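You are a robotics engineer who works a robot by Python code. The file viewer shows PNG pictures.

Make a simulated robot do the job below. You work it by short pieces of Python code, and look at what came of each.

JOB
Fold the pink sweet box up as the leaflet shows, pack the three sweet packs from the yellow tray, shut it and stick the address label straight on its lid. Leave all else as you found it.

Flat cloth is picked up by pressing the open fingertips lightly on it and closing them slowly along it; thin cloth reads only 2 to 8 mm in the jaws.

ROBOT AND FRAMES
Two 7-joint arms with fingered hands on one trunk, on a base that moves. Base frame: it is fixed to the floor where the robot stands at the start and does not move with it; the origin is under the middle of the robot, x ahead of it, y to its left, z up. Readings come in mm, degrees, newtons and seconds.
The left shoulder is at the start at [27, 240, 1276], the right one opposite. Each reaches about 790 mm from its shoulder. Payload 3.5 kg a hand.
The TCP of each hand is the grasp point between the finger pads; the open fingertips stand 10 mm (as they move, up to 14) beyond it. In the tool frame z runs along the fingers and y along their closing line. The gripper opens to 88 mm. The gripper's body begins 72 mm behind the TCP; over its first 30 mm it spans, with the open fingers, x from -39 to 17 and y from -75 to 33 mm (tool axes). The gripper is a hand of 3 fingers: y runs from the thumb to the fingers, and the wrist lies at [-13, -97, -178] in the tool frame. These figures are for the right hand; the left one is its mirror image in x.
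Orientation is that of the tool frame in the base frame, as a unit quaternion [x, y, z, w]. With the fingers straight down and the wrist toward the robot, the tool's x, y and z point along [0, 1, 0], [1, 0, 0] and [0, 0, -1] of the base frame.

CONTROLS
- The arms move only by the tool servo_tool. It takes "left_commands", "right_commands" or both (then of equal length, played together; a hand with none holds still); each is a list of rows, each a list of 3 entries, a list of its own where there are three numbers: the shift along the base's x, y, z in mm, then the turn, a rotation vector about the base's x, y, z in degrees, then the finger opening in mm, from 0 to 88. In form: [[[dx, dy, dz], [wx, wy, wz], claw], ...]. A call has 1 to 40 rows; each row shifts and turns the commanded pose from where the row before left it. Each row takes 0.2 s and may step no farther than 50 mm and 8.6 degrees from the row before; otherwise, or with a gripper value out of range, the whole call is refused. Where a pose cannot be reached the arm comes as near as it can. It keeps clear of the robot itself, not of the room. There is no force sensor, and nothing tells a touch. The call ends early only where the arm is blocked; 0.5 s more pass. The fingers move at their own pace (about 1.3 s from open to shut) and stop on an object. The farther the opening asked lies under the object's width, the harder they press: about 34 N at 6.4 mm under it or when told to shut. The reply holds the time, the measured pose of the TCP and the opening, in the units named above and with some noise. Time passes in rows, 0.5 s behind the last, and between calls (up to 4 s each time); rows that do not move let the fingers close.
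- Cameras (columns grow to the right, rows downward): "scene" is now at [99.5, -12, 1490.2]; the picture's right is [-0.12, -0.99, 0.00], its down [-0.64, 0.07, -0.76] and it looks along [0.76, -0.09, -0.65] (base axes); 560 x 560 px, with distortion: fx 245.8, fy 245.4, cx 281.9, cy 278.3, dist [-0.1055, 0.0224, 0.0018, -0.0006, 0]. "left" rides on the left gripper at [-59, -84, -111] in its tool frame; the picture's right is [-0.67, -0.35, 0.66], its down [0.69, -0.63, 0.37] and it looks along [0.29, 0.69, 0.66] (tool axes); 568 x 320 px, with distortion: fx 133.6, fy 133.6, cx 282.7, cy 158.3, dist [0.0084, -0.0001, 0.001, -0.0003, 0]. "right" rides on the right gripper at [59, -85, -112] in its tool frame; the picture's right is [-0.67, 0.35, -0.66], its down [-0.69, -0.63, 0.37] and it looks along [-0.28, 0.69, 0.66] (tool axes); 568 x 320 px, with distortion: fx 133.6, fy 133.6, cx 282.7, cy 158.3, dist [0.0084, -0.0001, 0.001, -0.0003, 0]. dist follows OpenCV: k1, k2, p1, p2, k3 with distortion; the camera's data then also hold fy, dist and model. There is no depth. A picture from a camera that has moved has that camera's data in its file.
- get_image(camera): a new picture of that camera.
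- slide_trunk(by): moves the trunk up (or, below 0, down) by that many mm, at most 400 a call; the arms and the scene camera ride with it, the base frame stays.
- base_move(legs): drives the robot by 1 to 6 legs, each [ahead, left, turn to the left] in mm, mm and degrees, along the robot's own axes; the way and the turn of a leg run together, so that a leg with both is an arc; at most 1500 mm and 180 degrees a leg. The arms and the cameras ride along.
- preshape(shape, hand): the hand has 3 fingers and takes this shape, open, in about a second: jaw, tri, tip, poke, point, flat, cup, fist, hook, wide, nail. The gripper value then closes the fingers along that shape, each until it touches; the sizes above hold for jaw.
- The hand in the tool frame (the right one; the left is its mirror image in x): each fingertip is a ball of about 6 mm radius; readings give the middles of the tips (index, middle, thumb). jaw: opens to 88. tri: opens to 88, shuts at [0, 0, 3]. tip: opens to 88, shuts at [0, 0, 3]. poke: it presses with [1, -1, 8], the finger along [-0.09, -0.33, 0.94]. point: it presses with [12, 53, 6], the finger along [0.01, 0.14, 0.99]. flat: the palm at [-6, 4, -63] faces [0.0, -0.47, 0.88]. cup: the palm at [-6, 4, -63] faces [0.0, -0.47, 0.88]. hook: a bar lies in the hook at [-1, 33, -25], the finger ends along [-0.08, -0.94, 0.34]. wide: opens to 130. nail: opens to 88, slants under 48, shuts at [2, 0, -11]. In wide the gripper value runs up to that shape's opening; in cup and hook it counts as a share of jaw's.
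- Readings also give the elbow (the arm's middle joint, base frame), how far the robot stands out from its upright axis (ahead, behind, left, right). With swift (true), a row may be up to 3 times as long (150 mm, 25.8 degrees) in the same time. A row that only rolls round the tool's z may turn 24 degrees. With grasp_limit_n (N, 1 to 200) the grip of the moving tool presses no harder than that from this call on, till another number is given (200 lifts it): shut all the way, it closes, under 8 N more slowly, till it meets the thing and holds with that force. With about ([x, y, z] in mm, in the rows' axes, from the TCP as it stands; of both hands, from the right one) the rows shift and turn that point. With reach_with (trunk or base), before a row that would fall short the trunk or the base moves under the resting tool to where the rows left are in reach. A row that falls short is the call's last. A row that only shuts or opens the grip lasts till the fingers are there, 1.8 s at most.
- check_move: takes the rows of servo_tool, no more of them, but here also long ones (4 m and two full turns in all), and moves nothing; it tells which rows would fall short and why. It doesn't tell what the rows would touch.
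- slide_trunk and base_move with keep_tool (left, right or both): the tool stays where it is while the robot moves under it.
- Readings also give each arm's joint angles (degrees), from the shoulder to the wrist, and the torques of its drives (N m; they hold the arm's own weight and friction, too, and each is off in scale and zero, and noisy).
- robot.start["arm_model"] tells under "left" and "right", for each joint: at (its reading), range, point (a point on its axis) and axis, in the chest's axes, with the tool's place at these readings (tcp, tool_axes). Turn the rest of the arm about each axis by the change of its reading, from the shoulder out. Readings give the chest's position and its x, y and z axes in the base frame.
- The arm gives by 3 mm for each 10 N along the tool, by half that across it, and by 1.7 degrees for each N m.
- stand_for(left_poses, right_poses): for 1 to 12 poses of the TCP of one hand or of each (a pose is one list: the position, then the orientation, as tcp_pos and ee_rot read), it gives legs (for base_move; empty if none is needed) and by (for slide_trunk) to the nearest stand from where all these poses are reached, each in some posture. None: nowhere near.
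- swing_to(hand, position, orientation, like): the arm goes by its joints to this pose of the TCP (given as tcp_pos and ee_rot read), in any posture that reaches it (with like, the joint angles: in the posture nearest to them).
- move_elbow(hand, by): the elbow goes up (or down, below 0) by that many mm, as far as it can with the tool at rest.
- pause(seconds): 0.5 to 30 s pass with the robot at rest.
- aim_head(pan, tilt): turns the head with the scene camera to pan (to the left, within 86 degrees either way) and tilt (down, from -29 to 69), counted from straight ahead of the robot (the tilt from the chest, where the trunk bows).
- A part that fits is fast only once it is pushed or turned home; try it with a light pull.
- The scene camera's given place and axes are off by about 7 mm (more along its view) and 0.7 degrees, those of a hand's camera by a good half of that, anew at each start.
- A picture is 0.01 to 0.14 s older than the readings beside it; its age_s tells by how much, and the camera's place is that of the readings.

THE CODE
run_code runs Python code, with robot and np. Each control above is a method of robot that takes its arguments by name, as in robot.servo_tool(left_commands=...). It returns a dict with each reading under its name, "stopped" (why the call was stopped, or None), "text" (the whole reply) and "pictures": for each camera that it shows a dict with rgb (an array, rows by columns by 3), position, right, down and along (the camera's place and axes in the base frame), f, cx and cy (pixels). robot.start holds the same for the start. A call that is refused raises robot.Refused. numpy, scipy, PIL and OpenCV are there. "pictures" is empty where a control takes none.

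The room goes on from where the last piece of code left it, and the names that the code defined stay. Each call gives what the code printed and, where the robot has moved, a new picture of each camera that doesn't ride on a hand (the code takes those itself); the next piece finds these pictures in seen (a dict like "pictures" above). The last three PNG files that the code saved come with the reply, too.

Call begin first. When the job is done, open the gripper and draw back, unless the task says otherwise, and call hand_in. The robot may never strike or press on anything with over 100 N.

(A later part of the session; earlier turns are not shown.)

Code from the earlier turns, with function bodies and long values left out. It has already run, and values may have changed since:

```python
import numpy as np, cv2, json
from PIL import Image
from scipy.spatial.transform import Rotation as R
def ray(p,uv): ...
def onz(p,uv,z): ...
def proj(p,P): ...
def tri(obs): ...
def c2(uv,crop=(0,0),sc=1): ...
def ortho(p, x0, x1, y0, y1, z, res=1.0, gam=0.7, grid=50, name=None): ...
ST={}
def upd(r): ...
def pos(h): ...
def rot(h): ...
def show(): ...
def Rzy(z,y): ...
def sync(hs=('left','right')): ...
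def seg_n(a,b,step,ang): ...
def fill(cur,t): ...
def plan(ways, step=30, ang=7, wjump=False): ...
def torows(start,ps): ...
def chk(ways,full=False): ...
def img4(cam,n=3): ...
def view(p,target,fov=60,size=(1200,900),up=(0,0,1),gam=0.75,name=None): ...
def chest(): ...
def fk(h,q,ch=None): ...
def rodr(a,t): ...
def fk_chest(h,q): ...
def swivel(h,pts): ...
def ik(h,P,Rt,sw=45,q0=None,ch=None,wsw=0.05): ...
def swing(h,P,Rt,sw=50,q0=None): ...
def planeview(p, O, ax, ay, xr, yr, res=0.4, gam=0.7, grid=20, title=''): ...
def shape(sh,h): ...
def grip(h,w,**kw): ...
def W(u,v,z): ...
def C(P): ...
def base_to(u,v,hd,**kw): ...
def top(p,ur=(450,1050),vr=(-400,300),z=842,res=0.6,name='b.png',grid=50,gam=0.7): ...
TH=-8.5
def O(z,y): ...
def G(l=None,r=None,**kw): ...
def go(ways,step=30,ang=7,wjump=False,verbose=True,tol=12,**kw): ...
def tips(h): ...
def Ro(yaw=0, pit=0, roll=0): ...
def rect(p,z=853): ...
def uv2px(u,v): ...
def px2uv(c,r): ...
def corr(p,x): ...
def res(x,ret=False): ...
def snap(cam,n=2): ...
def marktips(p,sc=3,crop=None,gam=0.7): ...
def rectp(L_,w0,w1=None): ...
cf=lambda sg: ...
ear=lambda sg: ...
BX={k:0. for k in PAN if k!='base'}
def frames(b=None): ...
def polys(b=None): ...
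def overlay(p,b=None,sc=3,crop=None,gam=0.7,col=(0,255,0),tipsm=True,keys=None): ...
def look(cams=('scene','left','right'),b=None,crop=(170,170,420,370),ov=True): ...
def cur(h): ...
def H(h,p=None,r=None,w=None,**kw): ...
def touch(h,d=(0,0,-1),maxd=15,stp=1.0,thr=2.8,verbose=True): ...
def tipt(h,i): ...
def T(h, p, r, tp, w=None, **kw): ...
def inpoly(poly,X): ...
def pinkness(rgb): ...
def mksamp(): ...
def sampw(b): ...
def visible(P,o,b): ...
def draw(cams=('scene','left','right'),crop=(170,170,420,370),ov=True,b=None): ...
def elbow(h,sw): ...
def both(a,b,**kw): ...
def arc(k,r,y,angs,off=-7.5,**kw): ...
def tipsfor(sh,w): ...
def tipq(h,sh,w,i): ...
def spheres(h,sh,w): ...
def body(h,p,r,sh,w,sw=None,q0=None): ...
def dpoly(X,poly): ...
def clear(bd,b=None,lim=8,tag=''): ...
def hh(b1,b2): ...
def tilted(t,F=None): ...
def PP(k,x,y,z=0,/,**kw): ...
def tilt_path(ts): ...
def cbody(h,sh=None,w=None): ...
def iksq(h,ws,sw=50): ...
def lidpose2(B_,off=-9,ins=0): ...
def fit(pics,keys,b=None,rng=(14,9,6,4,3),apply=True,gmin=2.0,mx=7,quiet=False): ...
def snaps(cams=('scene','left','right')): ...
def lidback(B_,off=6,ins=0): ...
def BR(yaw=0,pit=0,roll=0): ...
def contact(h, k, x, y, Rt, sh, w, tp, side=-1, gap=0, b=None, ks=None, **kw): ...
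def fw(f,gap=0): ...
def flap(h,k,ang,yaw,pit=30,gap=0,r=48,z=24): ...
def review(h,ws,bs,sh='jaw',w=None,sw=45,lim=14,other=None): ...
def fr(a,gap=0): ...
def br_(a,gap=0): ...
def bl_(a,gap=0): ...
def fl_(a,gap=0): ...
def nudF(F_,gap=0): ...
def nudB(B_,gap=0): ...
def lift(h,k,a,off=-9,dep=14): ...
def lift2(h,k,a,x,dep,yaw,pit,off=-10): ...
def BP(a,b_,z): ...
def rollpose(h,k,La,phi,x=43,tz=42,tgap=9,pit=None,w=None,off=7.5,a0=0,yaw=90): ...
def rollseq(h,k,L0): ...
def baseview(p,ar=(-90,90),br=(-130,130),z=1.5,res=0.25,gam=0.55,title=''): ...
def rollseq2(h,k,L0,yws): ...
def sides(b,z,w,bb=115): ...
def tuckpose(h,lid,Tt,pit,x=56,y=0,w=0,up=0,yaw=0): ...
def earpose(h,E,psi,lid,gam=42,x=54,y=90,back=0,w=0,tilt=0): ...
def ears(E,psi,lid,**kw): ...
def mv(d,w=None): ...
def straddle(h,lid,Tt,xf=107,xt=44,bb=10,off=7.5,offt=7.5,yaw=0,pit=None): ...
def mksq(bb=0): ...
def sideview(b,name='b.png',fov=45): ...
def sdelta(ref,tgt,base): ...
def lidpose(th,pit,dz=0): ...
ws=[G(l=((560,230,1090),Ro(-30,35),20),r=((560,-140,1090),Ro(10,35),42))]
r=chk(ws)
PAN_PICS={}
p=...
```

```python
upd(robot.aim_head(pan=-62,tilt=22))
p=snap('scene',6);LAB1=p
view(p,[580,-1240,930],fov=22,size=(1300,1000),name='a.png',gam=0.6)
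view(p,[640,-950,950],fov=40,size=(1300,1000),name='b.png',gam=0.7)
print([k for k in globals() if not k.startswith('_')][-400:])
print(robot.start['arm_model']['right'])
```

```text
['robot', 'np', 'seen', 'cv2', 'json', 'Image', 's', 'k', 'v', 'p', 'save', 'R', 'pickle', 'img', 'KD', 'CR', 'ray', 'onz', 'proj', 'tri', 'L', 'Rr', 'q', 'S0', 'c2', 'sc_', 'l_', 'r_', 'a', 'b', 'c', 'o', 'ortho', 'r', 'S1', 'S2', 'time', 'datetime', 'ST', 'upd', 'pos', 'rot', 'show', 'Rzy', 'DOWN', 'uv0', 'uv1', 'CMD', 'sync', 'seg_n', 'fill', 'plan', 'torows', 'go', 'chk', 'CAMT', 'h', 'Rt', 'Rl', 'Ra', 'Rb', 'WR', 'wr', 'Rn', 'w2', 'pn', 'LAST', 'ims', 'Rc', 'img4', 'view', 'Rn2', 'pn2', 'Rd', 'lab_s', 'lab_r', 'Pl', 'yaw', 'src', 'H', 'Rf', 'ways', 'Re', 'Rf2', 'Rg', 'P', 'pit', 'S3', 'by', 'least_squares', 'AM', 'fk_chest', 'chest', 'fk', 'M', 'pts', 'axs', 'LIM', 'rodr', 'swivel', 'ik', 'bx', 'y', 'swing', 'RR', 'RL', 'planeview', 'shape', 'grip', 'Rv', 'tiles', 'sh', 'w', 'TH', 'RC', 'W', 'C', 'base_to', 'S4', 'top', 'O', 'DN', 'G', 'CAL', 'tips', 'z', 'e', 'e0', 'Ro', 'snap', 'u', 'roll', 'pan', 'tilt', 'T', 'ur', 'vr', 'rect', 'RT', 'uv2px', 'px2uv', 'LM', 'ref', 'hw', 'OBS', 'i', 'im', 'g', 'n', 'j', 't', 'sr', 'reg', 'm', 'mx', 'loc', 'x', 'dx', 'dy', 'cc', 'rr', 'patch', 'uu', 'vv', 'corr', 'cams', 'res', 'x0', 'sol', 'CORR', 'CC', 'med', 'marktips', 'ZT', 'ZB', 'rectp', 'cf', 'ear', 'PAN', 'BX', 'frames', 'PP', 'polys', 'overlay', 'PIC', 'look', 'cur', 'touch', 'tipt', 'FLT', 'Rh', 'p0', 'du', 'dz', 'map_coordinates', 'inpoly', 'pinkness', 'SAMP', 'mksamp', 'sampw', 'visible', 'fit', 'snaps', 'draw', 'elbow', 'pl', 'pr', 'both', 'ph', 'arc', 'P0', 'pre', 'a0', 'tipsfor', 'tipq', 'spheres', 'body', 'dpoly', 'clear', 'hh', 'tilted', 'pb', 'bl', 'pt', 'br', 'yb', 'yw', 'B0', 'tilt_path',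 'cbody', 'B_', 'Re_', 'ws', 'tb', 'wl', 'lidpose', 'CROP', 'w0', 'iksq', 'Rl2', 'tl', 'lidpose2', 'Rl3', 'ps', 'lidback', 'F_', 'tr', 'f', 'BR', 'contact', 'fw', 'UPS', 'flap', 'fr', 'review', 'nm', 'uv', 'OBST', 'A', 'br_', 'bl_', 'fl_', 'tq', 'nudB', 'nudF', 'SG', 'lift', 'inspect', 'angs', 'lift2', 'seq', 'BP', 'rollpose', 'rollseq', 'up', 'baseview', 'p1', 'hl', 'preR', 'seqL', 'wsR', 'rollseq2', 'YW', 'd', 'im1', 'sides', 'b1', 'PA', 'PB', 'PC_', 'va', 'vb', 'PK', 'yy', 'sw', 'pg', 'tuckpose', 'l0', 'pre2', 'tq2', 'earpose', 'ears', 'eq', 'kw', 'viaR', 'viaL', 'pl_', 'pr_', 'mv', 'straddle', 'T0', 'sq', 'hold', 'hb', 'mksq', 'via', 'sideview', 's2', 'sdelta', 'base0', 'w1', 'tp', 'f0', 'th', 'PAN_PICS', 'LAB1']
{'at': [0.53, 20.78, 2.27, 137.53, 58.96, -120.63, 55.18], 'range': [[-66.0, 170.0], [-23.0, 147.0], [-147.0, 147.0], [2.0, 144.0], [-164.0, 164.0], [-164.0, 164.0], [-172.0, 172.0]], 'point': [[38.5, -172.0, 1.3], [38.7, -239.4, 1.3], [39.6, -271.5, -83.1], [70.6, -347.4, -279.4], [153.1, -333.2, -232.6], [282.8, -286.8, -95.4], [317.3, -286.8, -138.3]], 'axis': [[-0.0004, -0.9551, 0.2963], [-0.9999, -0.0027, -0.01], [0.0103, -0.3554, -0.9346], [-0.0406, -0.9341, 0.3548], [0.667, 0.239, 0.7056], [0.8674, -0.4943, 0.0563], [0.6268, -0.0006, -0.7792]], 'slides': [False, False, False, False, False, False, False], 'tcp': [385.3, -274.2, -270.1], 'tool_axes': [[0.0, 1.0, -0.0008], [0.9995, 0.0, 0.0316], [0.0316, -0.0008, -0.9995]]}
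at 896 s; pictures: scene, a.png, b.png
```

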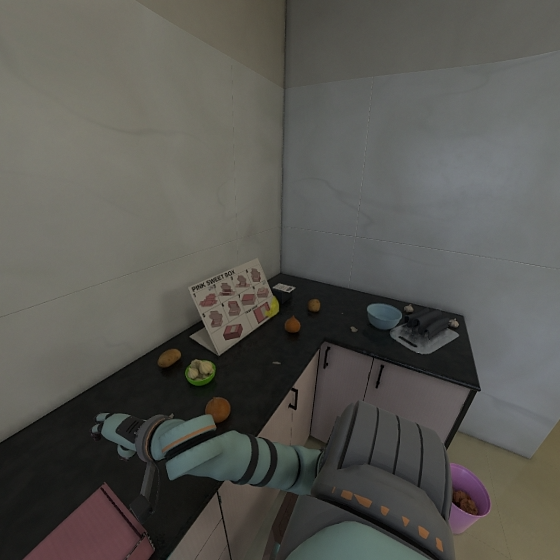

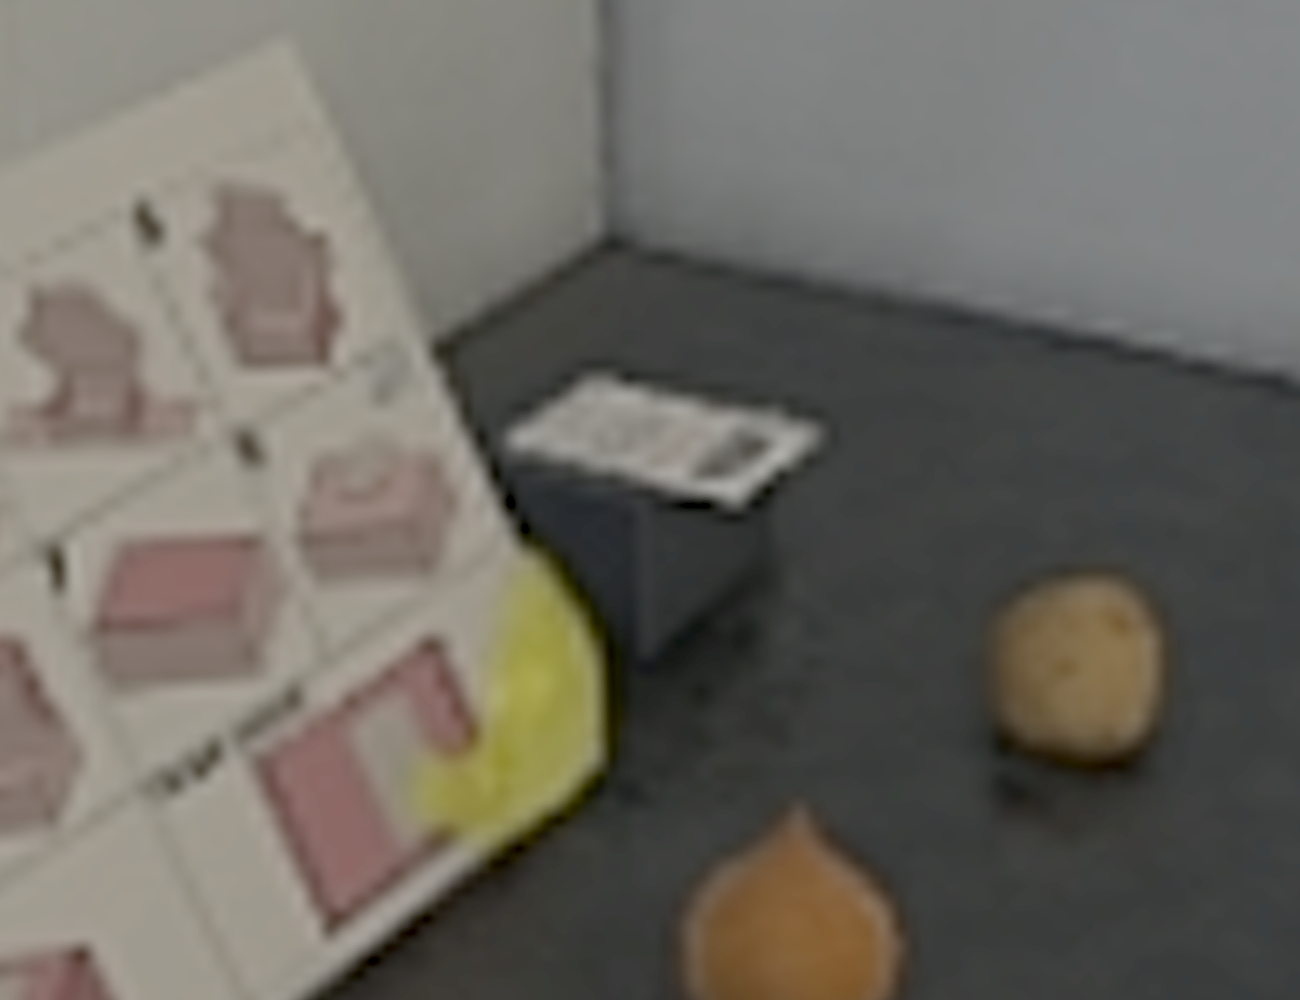

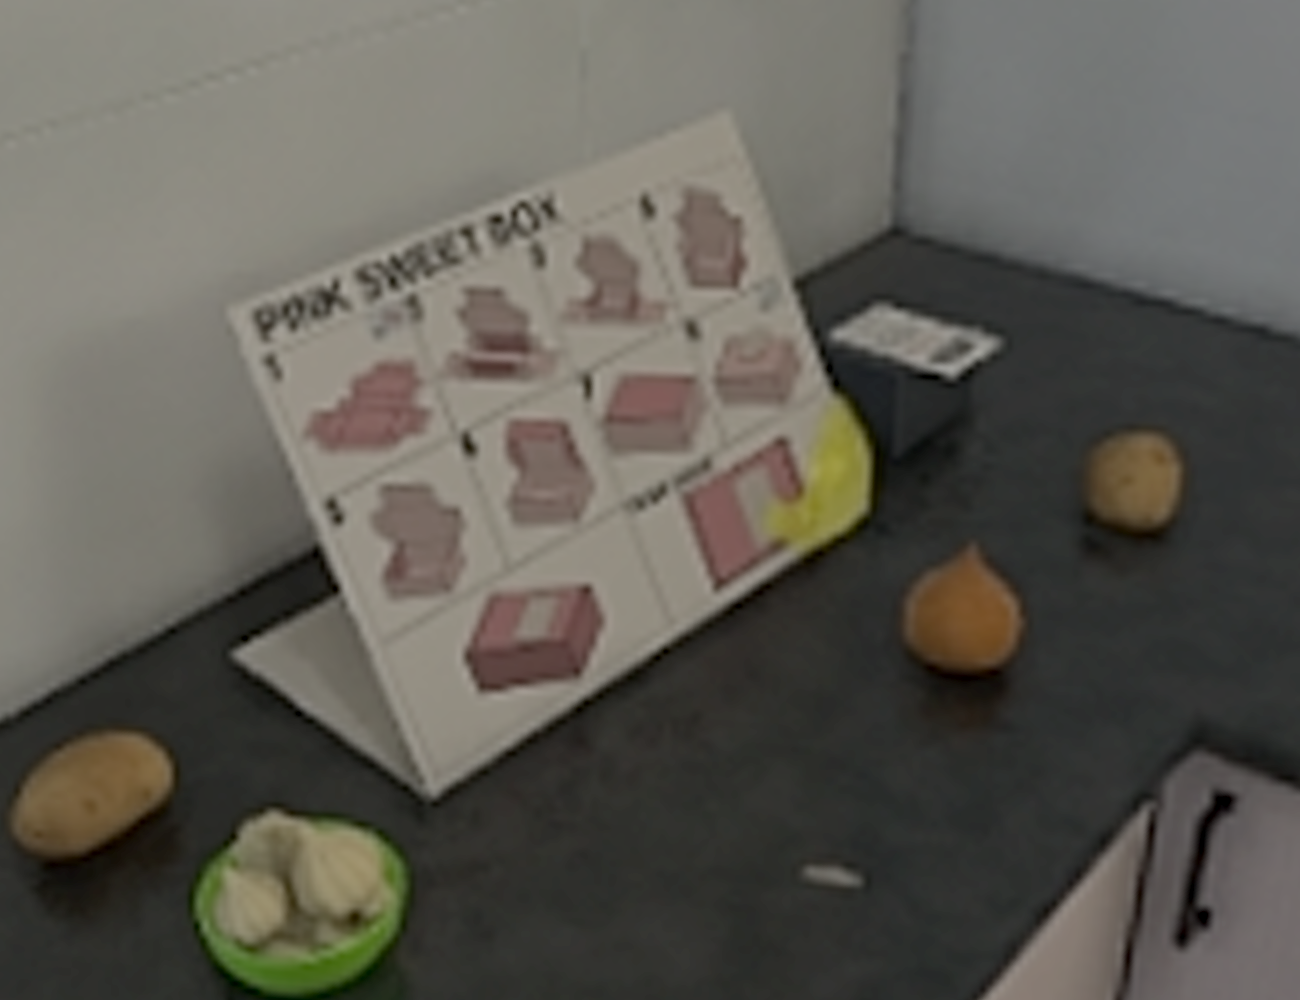

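```python
print(LAST['text'])
upd(robot.aim_head(pan=-30,tilt=55))
r=upd(robot.base_move(legs=[[0,25,0],[-600,0,0]]));sync();print(r['text'])
p=snap('scene',3)
Image.fromarray((255*(p['rgb']/255.)**0.65).astype(np.uint8)).resize((1400,1400),Image.LANCZOS).save('a.png')
```

```text
time: 888.1
left_tcp_pos: [589.1, 143.6, 1089.2]
left_ee_rot: [0.858, 0.416, 0.132, 0.272]
left_width: 18.8
left_shape: jaw
left_fingertips: [[-6.0, 15.8, 4.2], [9.1, 16.6, 2.8], [-0.2, -16.9, 3.6]]
left_joint angles: [75.6, 88.4, -102.5, 134.0, 137.8, 38.1, -69.2]
left_joint torques: [8.43, 5.05, 6.42, 0.33, -0.33, 0.22, 0.0]
left_elbow: [350.4, 485.2, 1336.5]
right_tcp_pos: [531.4, -221.1, 1090.9]
right_ee_rot: [0.663, 0.685, 0.218, 0.209]
right_width: 41.2
right_shape: jaw
right_fingertips: [[3.7, 25.5, 4.1], [-9.7, 27.2, 3.0], [0.0, -26.8, 3.1]]
right_joint angles: [7.5, 26.0, -18.4, 140.9, 21.8, -81.0, 52.2]
right_joint torques: [6.61, 1.51, 2.32, 3.2, -0.21, 0.36, 0.0]
right_elbow: [157.9, -372.9, 1009.7]
left joints allow a turn about the tool's z of: [20.0, -140.0]
right joints allow a turn about the tool's z of: [40.0, -300.0]
trunk travel left (down, up): [-353.0, 101.0]
robot x, y, heading: [123.7, -2.0, -7.3]
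stands out: [471.0, 259.0, 586.0, 432.0]
chest position: [107.8, 1.6, 1279.0]
chest axes: [[0.9912, -0.1288, -0.0299], [0.1288, 0.9917, -0.0005], [0.0297, -0.0034, 0.9996]]
head pan, tilt: [-3.0, 52.0]
time: 901.1
left_tcp_pos: [-2.6, 246.1, 1088.2]
left_ee_rot: [0.858, 0.417, 0.131, 0.27]
left_width: 18.8
left_shape: jaw
left_fingertips: [[-6.0, 15.8, 4.2], [9.1, 16.6, 2.8], [-0.2, -16.9, 3.6]]
left_joint angles: [39.2, 86.4, -58.7, 133.9, 162.1, 31.3, -95.9]
left_joint torques: [7.78, 7.82, 7.09, 0.4, -0.28, -0.04, -0.01]
left_elbow: [-272.6, 606.1, 1270.0]
right_tcp_pos: [-58.9, -119.4, 1088.9]
right_ee_rot: [0.663, 0.685, 0.217, 0.207]
right_width: 41.2
right_shape: jaw
right_fingertips: [[3.7, 25.5, 4.1], [-9.7, 27.2, 3.0], [0.0, -26.8, 3.1]]
right_joint angles: [7.8, 25.8, -18.0, 141.1, 22.5, -81.8, 52.1]
right_joint torques: [6.37, 1.84, 2.07, 3.1, -0.16, 0.28, 0.03]
right_elbow: [-428.7, -269.7, 1003.7]
trunk travel left (down, up): [-351.0, 104.0]
robot x, y, heading: [-466.7, 102.3, -7.1]
stands out: [473.0, 264.0, 595.0, 430.0]
chest position: [-481.5, 103.5, 1276.3]
chest axes: [[0.9911, -0.1288, -0.0331], [0.1289, 0.9917, -0.0006], [0.0329, -0.0037, 0.9995]]
head pan, tilt: [-30.1, 55.0]
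at 901 s; pictures: scene, a.png
```

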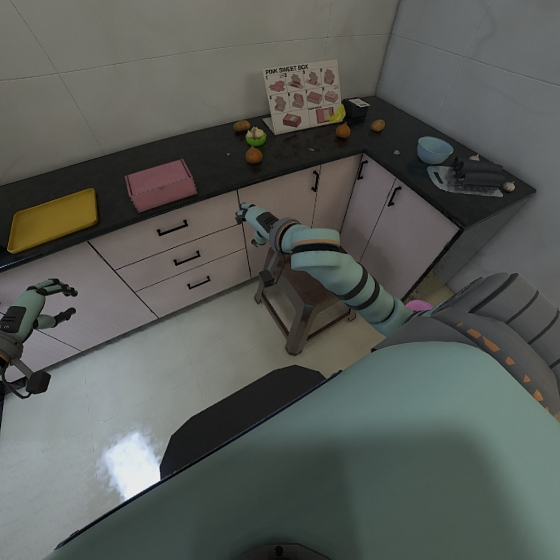

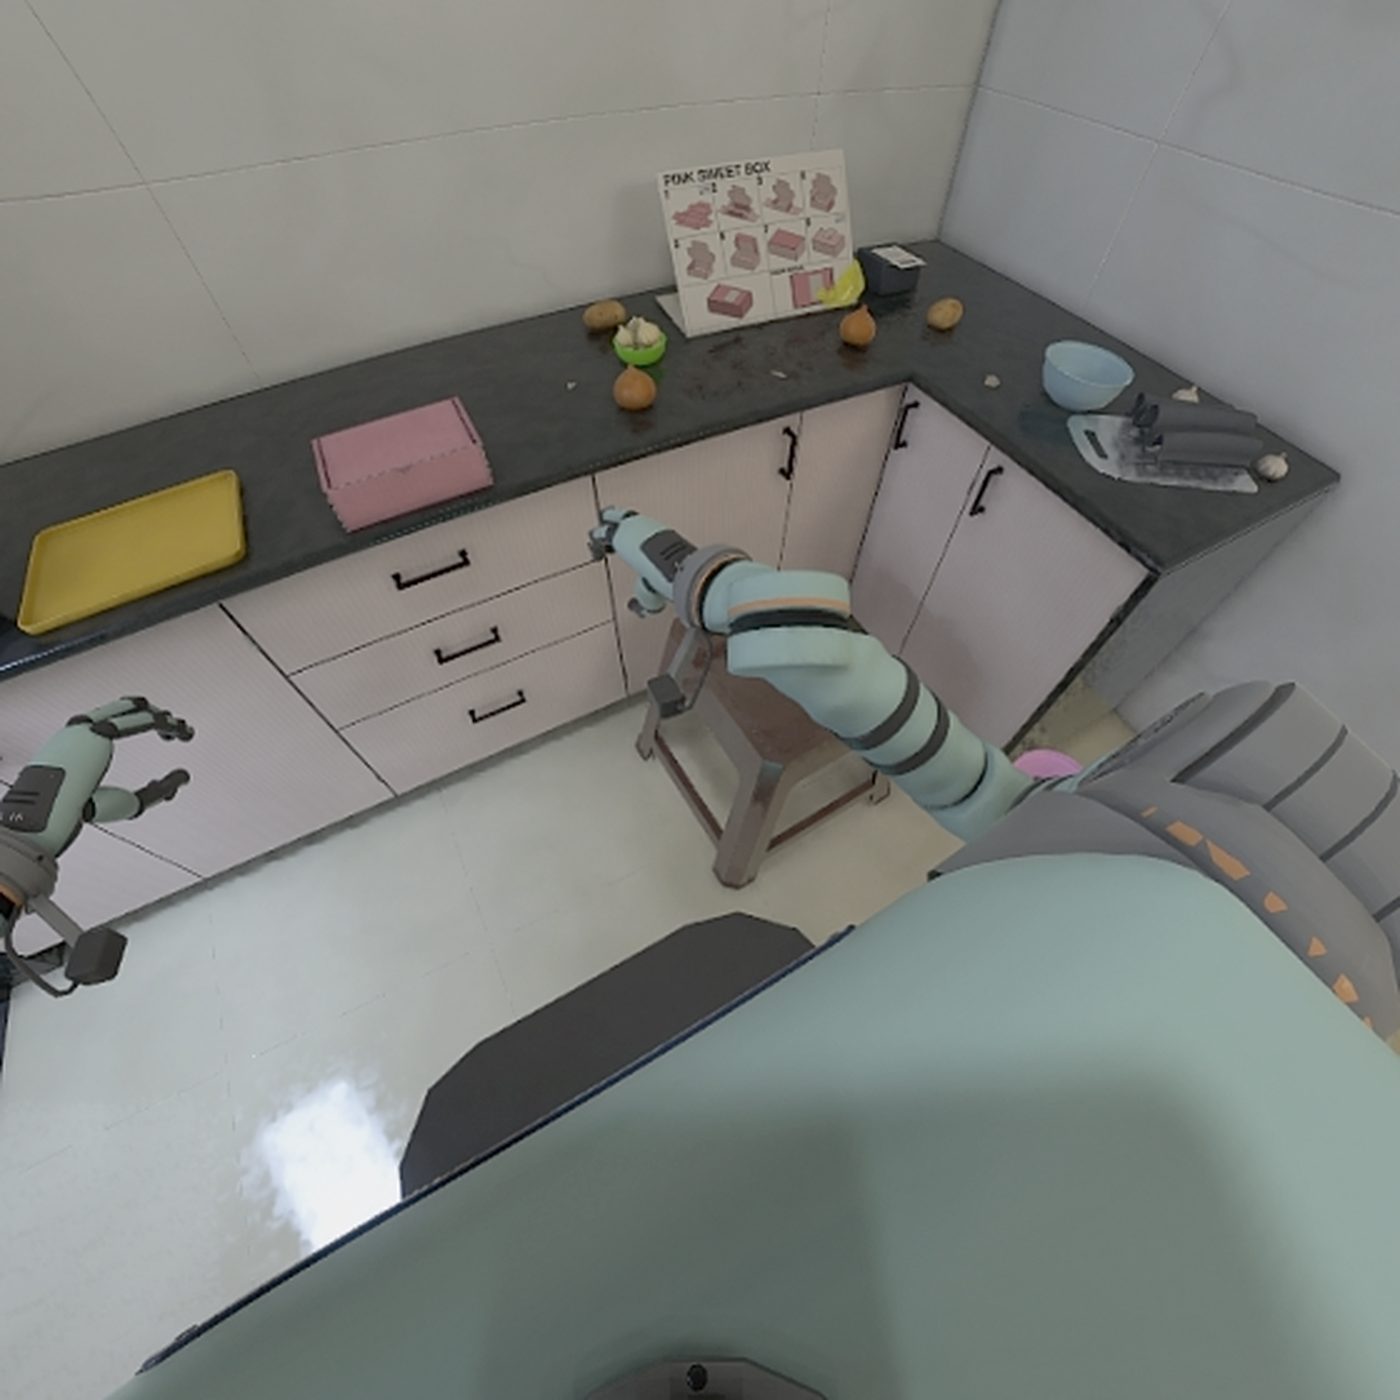

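```python
def RB():
    x,y,h=ST['robot x, y, heading'];return R.from_euler('z',h,degrees=True),np.array([x,y,0.])
def relP(a,l,z):
    Rb_,o=RB();return o+Rb_.apply([a,l,z])
def relR(yaw=0,pit=0,roll=0):
    return Ro(yaw+ST['robot x, y, heading'][2]-TH,pit,roll)
swing('left',relP(400,280,950),relR(0,30),sw=25)
swing('right',relP(400,-280,950),relR(0,30),sw=25)
r=upd(robot.base_move(legs=[[0,0,-40]]));sync();show()
upd(robot.aim_head(pan=0,tilt=50))
p=snap('scene',4);ST1=p
Image.fromarray((255*(p['rgb']/255.)**0.65).astype(np.uint8)).resize((1400,1400),Image.LANCZOS).save('a.png')
```

```text
left swung [-38.  330.7 949.2] [-17.2, 18.2, -2.7, 128.2, 17.4, -48.3, 26.4] sw 25
right swung [-104.7 -225.4  950.4] [-16.3, 19.0, -4.1, 128.0, 17.0, -48.9, 27.8] sw 25
left [ 11.2   0.5 951.1] y [0.59, -0.63, 0.5] z [0.34, -0.36, -0.87] w 18.7 jaw q [-17.0, 18.1, -2.7, 128.3, 17.5, -48.7, 26.5] elb [-259.9, 366.4, 996.7]
right [-399.3 -380.2  949.7] y [0.59, -0.64, 0.5] z [0.34, -0.36, -0.87] w 41.2 jaw q [-16.3, 19.0, -4.1, 127.9, 16.9, -48.7, 27.8] elb [-748.3, -87.2, 998.4]
t 907.4 base [-462.4, 98.8, -47.5] chest [-478.5, 114.9, 1275.1]
at 909 s; pictures: scene, a.png
```

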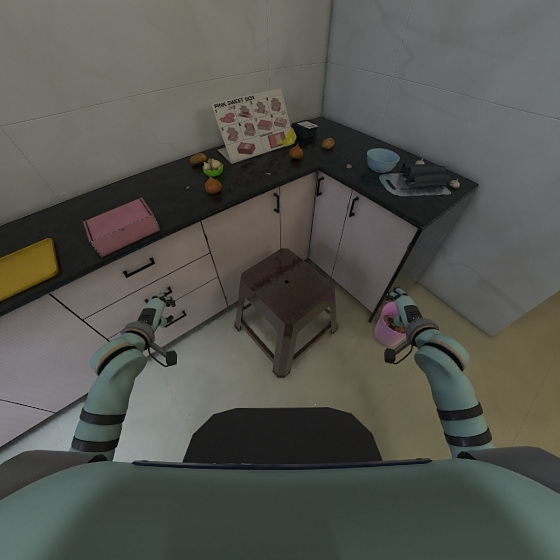

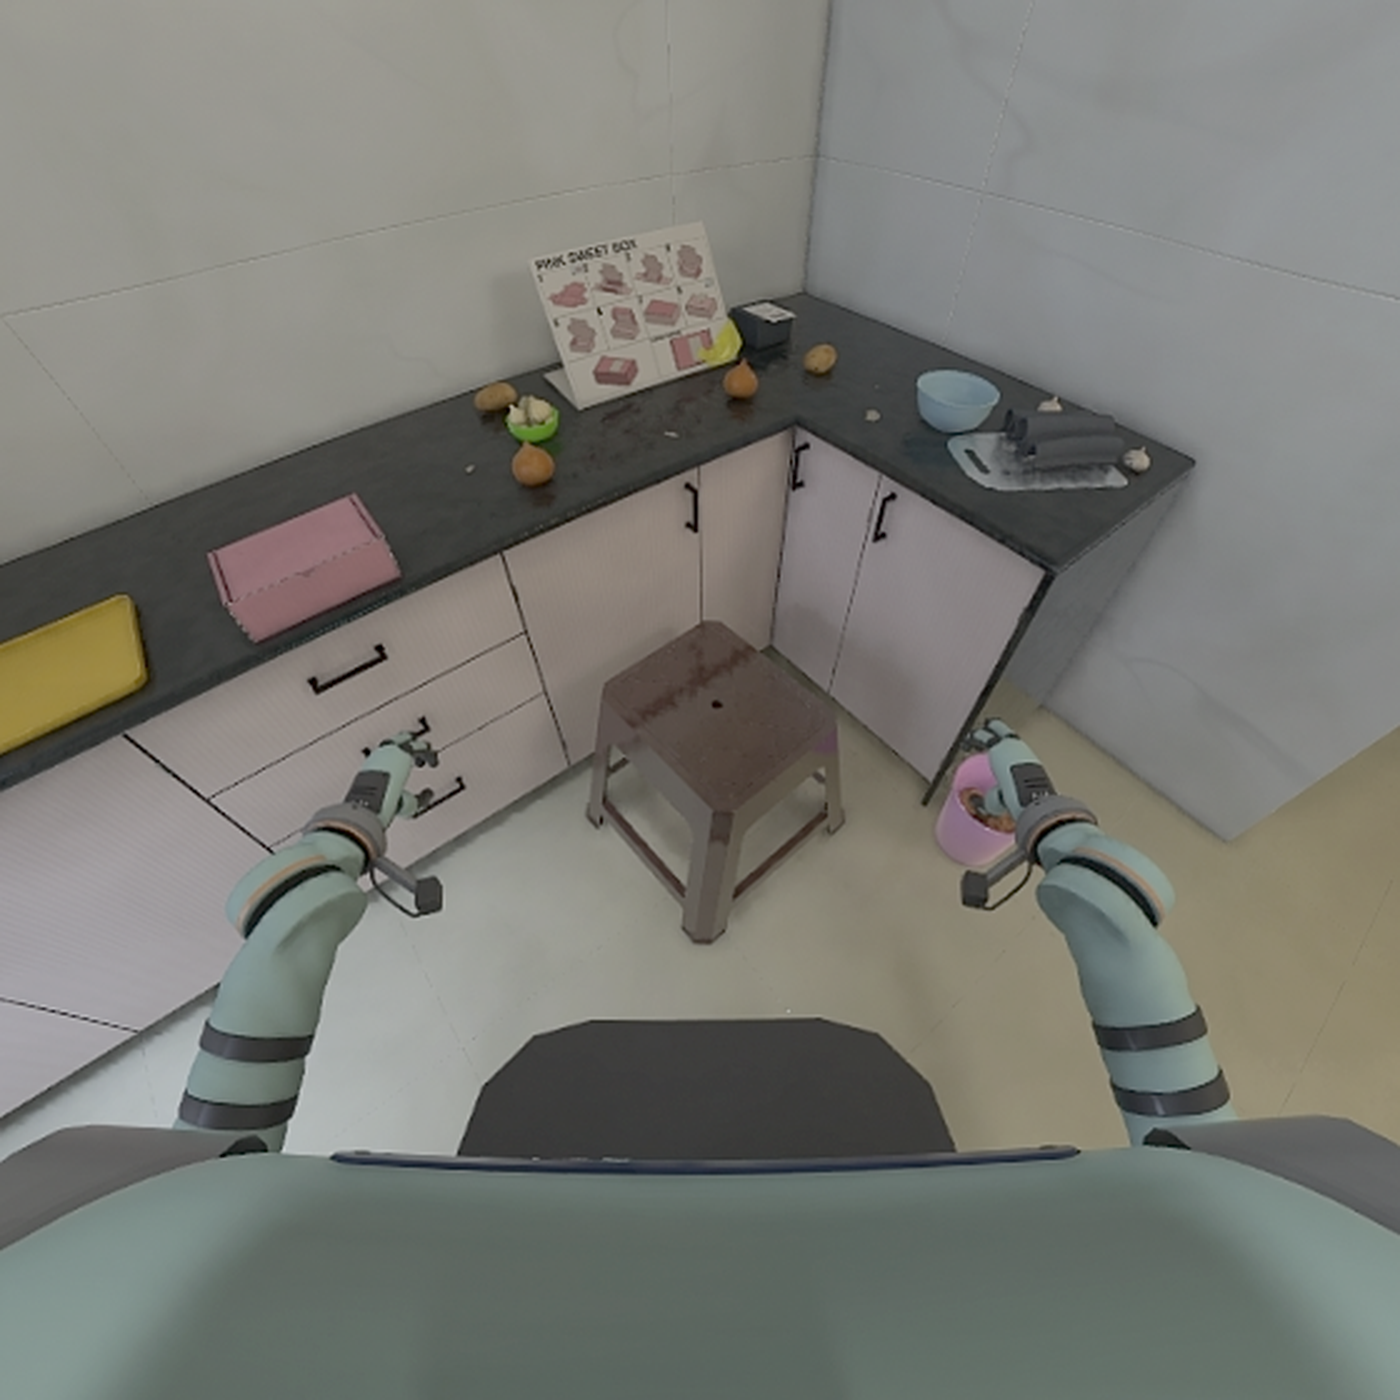

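```python
def px(u,v,s=2.5): return ((u+0.5)/s-0.5,(v+0.5)/s-0.5)
for nm,uv in dict(near=(705,941),left=(590,825),right=(842,828),bucket=(975,862),cabend=(925,803),wallcorner=(1228,840)).items():
    print(nm,C(onz(ST1,px(*uv),0)))
for z in (420,450,480):
    print(z,[C(onz(ST1,px(*uv),z)).round().tolist() for uv in[(720,808),(603,690),(712,622),(835,708),(716,704)]])
for nm,uv in dict(inner=(796,427),Lend=(1055,572),Lend2=(1194,461),corner=(805,293)).items():
    print(nm,C(onz(ST1,px(*uv),850)))
v=view(ST1,W(150,-520,250),fov=45,size=(1300,1300),name='a.png',gam=0.6)
```

```text
near [[ -73.9 -289.1    0. ]]
left [[ 354.1 -243.8    0. ]]
right [[ -76.4 -754.6    0. ]]
bucket [[-368.3 -950.2    0. ]]
cabend [[-172.3 -985.6    0. ]]
wallcorner [[ -811.4 -1556.2     0. ]]
420 [[[8.0, -396.0, 420.0]], [[398.0, -383.0, 420.0]], [[408.0, -706.0, 420.0]], [[35.0, -745.0, 420.0]], [[208.0, -552.0, 420.0]]]
450 [[[-4.0, -385.0, 450.0]], [[375.0, -373.0, 450.0]], [[385.0, -687.0, 450.0]], [[22.0, -725.0, 450.0]], [[190.0, -537.0, 450.0]]]
480 [[[-16.0, -374.0, 480.0]], [[352.0, -362.0, 480.0]], [[362.0, -668.0, 480.0]], [[10.0, -704.0, 480.0]], [[173.0, -522.0, 480.0]]]
inner [[ 410.1 -933.   850. ]]
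Lend [[-186.2 -939.6  850. ]]
Lend2 [[ -187.1 -1537.7   850. ]]
corner [[  999.5 -1562.2   850. ]]
at 909 s; pictures: a.png
```

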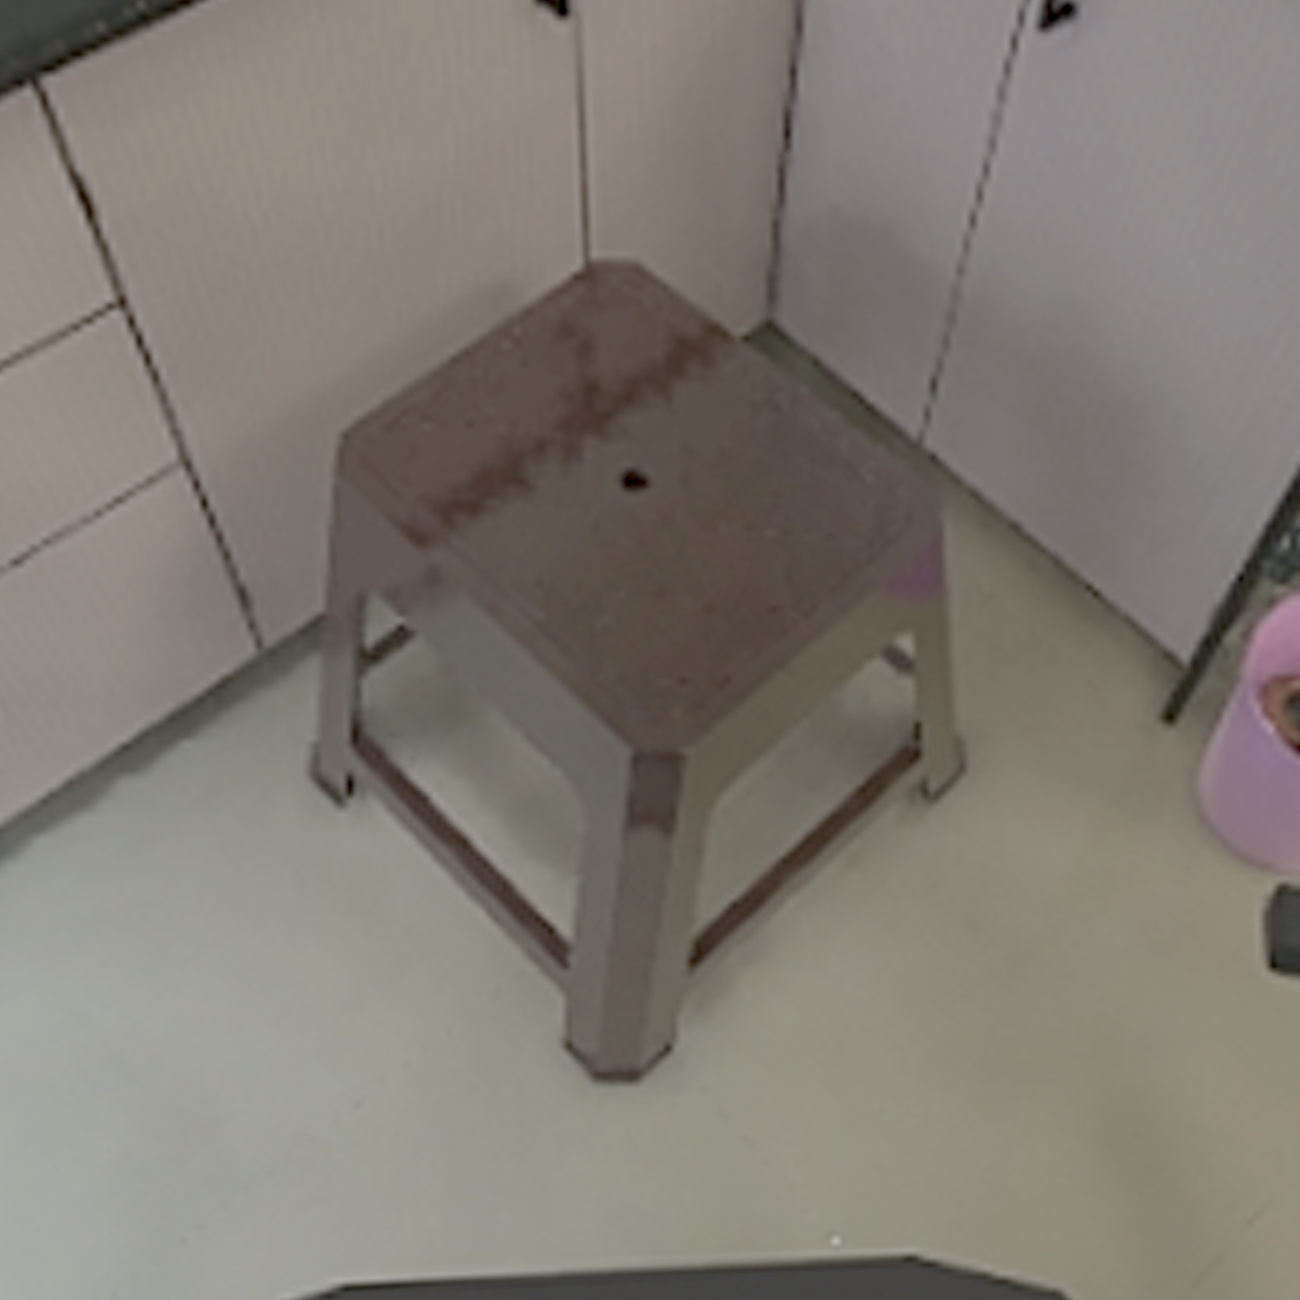

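```python
ST1['cam']='scene'
Image.fromarray(overlay(ST1,BX,sc=6,crop=(40,150,240,300),tipsm=False)).save('c.png')
top(ST1,ur=(-300,1100),vr=(-1600,300),z=850,res=1.3,name='b.png',grid=100,gam=0.6)
v1=view(LAB1,[580,-1240,930],fov=22,size=(1300,1000),gam=0.6)
v2=view(ST1,[580,-1240,930],fov=16,size=(1300,1000),name='a.png',gam=0.6)
```

```text
at 909 s; pictures: c.png, b.png, a.png
```

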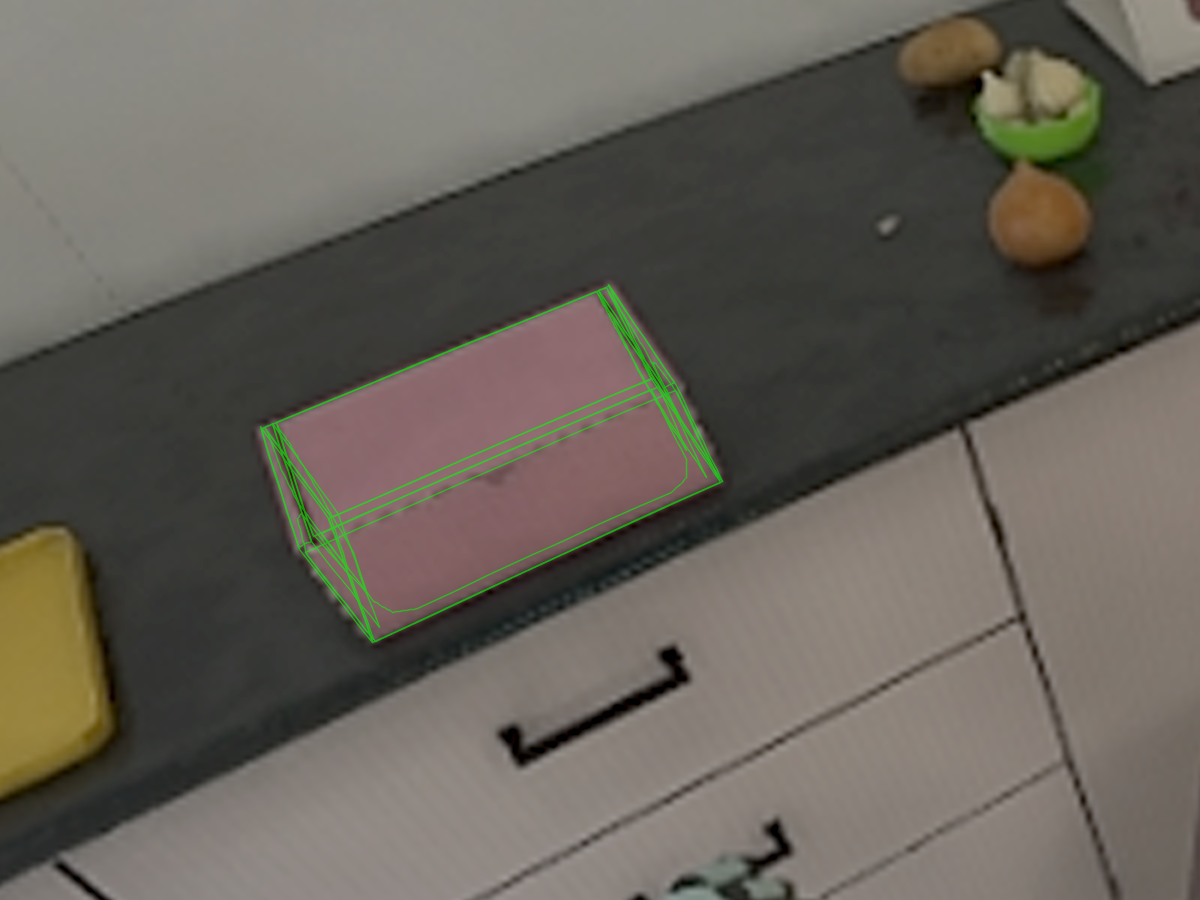

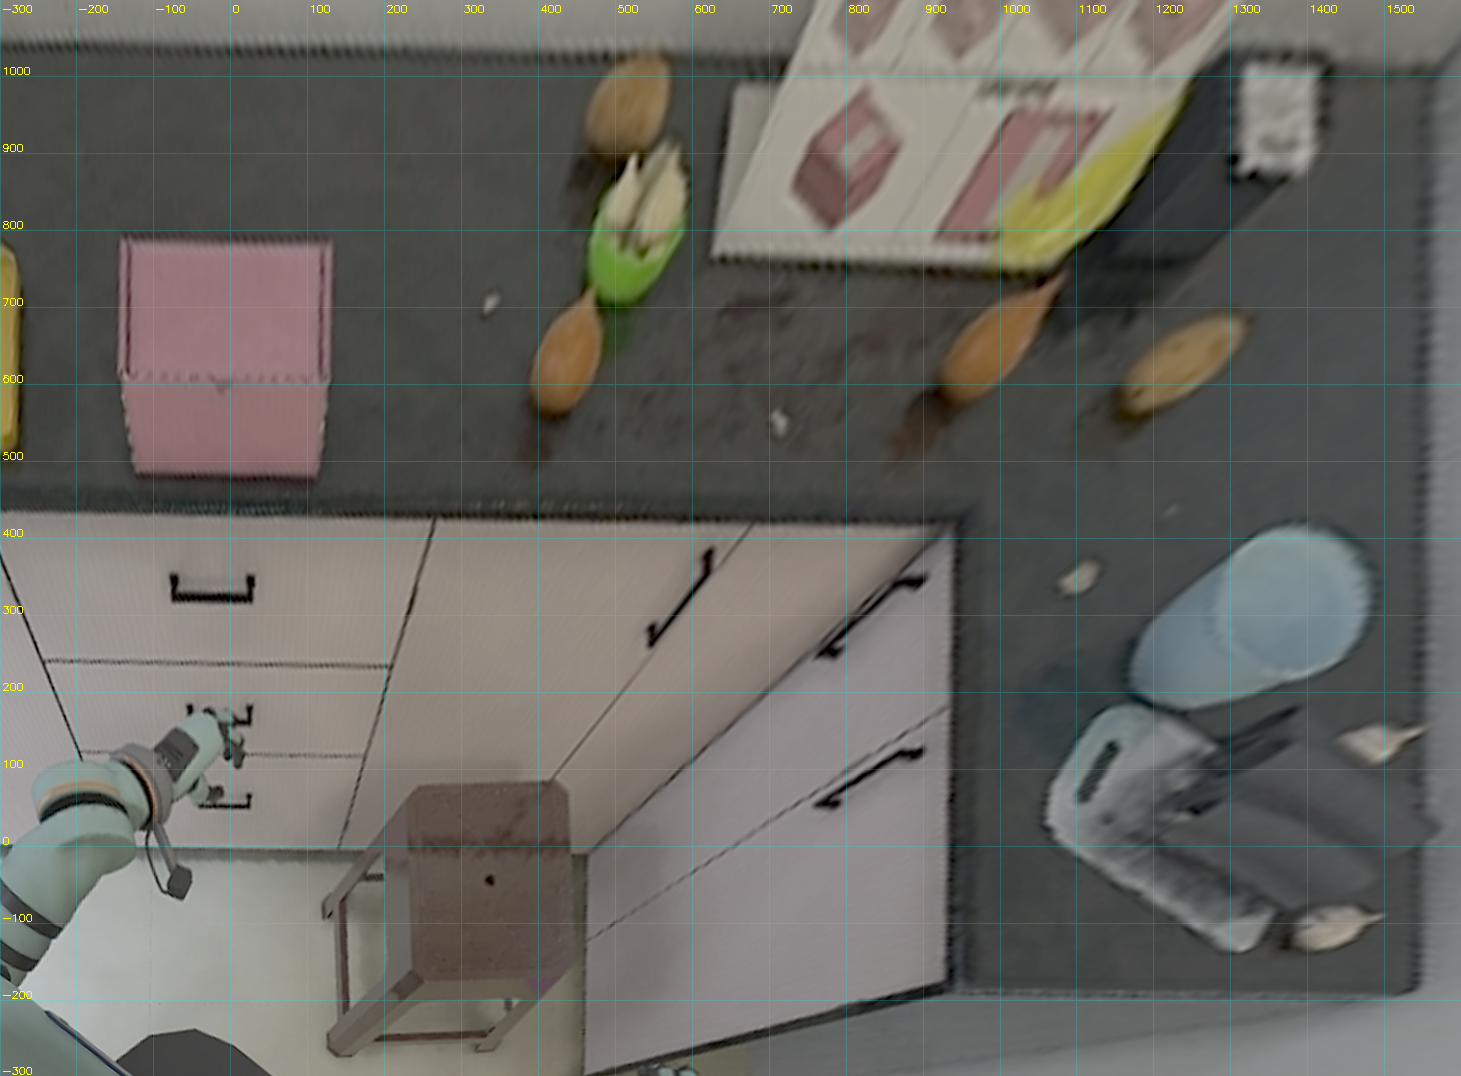

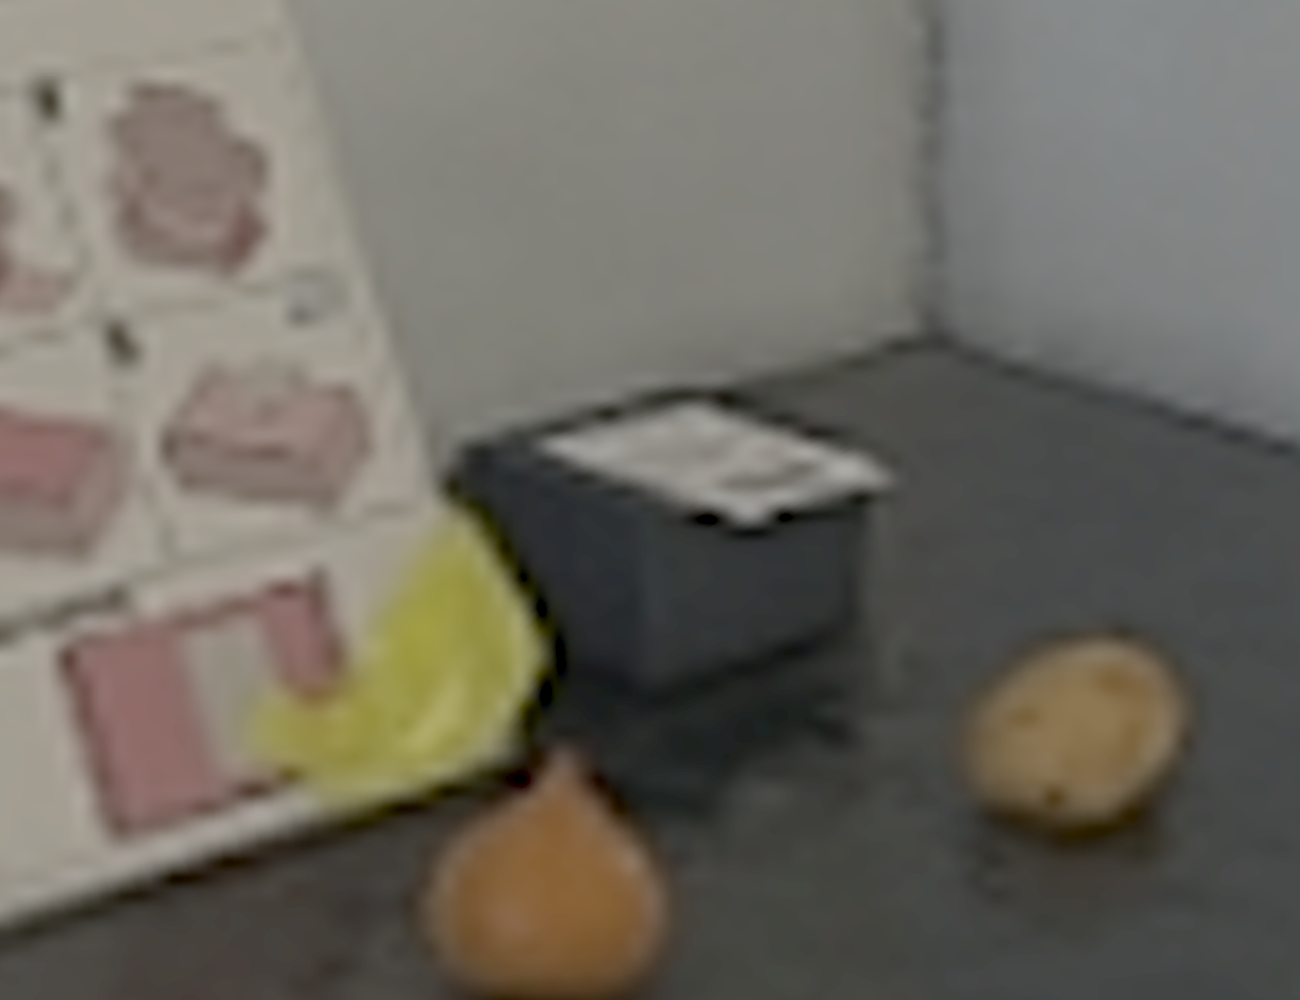

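```python
c1=[(505,437),(600,375),(826,430),(737,503)];c2=[(545,441),(697,400),(892,481),(748,524)]
LC=np.array([C(tri([(v1,a),(v2,b)])) for a,b in zip(c1,c2)]);print(LC.round(1))
print('block front-left bottom',C(tri([(v1,(642,655)),(v2,(652,692))])), C(onz(v2,(652,692),850)),'top',C(tri([(v1,(638,490)),(v2,(648,520))])))
ctr=(LC[2]+LC[3])/2+[12,0,0]
for nm,Rt in dict(down=Ro(-45,0),p45=Ro(-45,45),p60=Ro(-30,60),p90=Ro(-30,90),p30=Ro(-60,30),flip=O([0.87,-0.5,0],[0,0,-1])).items():
    for h in('left','right'):
        try:
            r=robot.stand_for(**{h+'_poses':[list(map(float,W(*ctr)))+Rt.as_quat().tolist()]})
            print(nm,h,r['text'][:200])
        except Exception as e: print(nm,h,e)
```

```text
[[  839.8 -1164.9   928.9]
 [  837.5 -1244.1   928. ]
 [  725.6 -1239.9   924.7]
 [  730.5 -1166.7   922. ]]
block front-left bottom [  767.3 -1152.6   848.5] [[  763.1 -1147.9   850. ]] top [  773.6 -1158.6   918. ]
down left legs: None
by: None
down right legs: None
by: None
p45 left legs: None
by: None
p45 right legs: None
by: None
p60 left legs: None
by: None
p60 right legs: None
by: None
p90 left legs: None
by: None
p90 right legs: None
by: None
p30 left legs: None
by: None
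p30 right legs: None
by: None
flip left legs: None
by: None
flip right legs: None
by: None
at 909 s; pictures: scene
```

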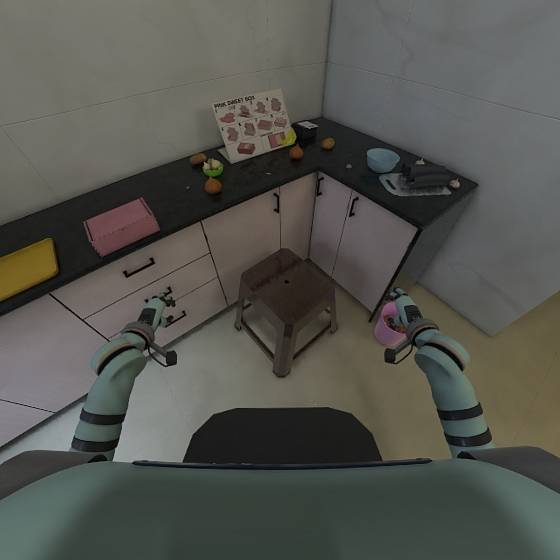

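```python
upd(robot.aim_head(pan=-86,tilt=35));pA=snap('scene',2)
Image.fromarray((255*(pA['rgb']/255.)**0.65).astype(np.uint8)).resize((1100,1100),Image.LANCZOS).save('a.png')
upd(robot.base_move(legs=[[0,0,-75]]));sync()
upd(robot.aim_head(pan=-40,tilt=40));pB=snap('scene',2)
Image.fromarray((255*(pB['rgb']/255.)**0.65).astype(np.uint8)).resize((1100,1100),Image.LANCZOS).save('b.png')
top(pB,ur=(-2500,300),vr=(-1800,1200),z=0,res=2.5,name='c.png',grid=200,gam=0.6);show()
```

```text
left [-436.8 -387.5  950.9] y [-0.46, -0.74, 0.5] z [-0.27, -0.42, -0.87] w 18.7 jaw q [-17.1, 18.1, -2.7, 128.3, 17.5, -48.7, 26.5] elb [-154.9, -29.4, 999.3]
right [-911.2  -89.   948.8] y [-0.46, -0.74, 0.5] z [-0.26, -0.43, -0.87] w 41.2 jaw q [-16.2, 19.0, -4.1, 127.9, 16.9, -48.8, 27.8] elb [-723.5, 326.2, 996.1]
t 915.8 base [-466.9, 99.6, -122.1] chest [-454.5, 118.5, 1275.9]
at 916 s; pictures: scene, a.png, b.png, c.png
```

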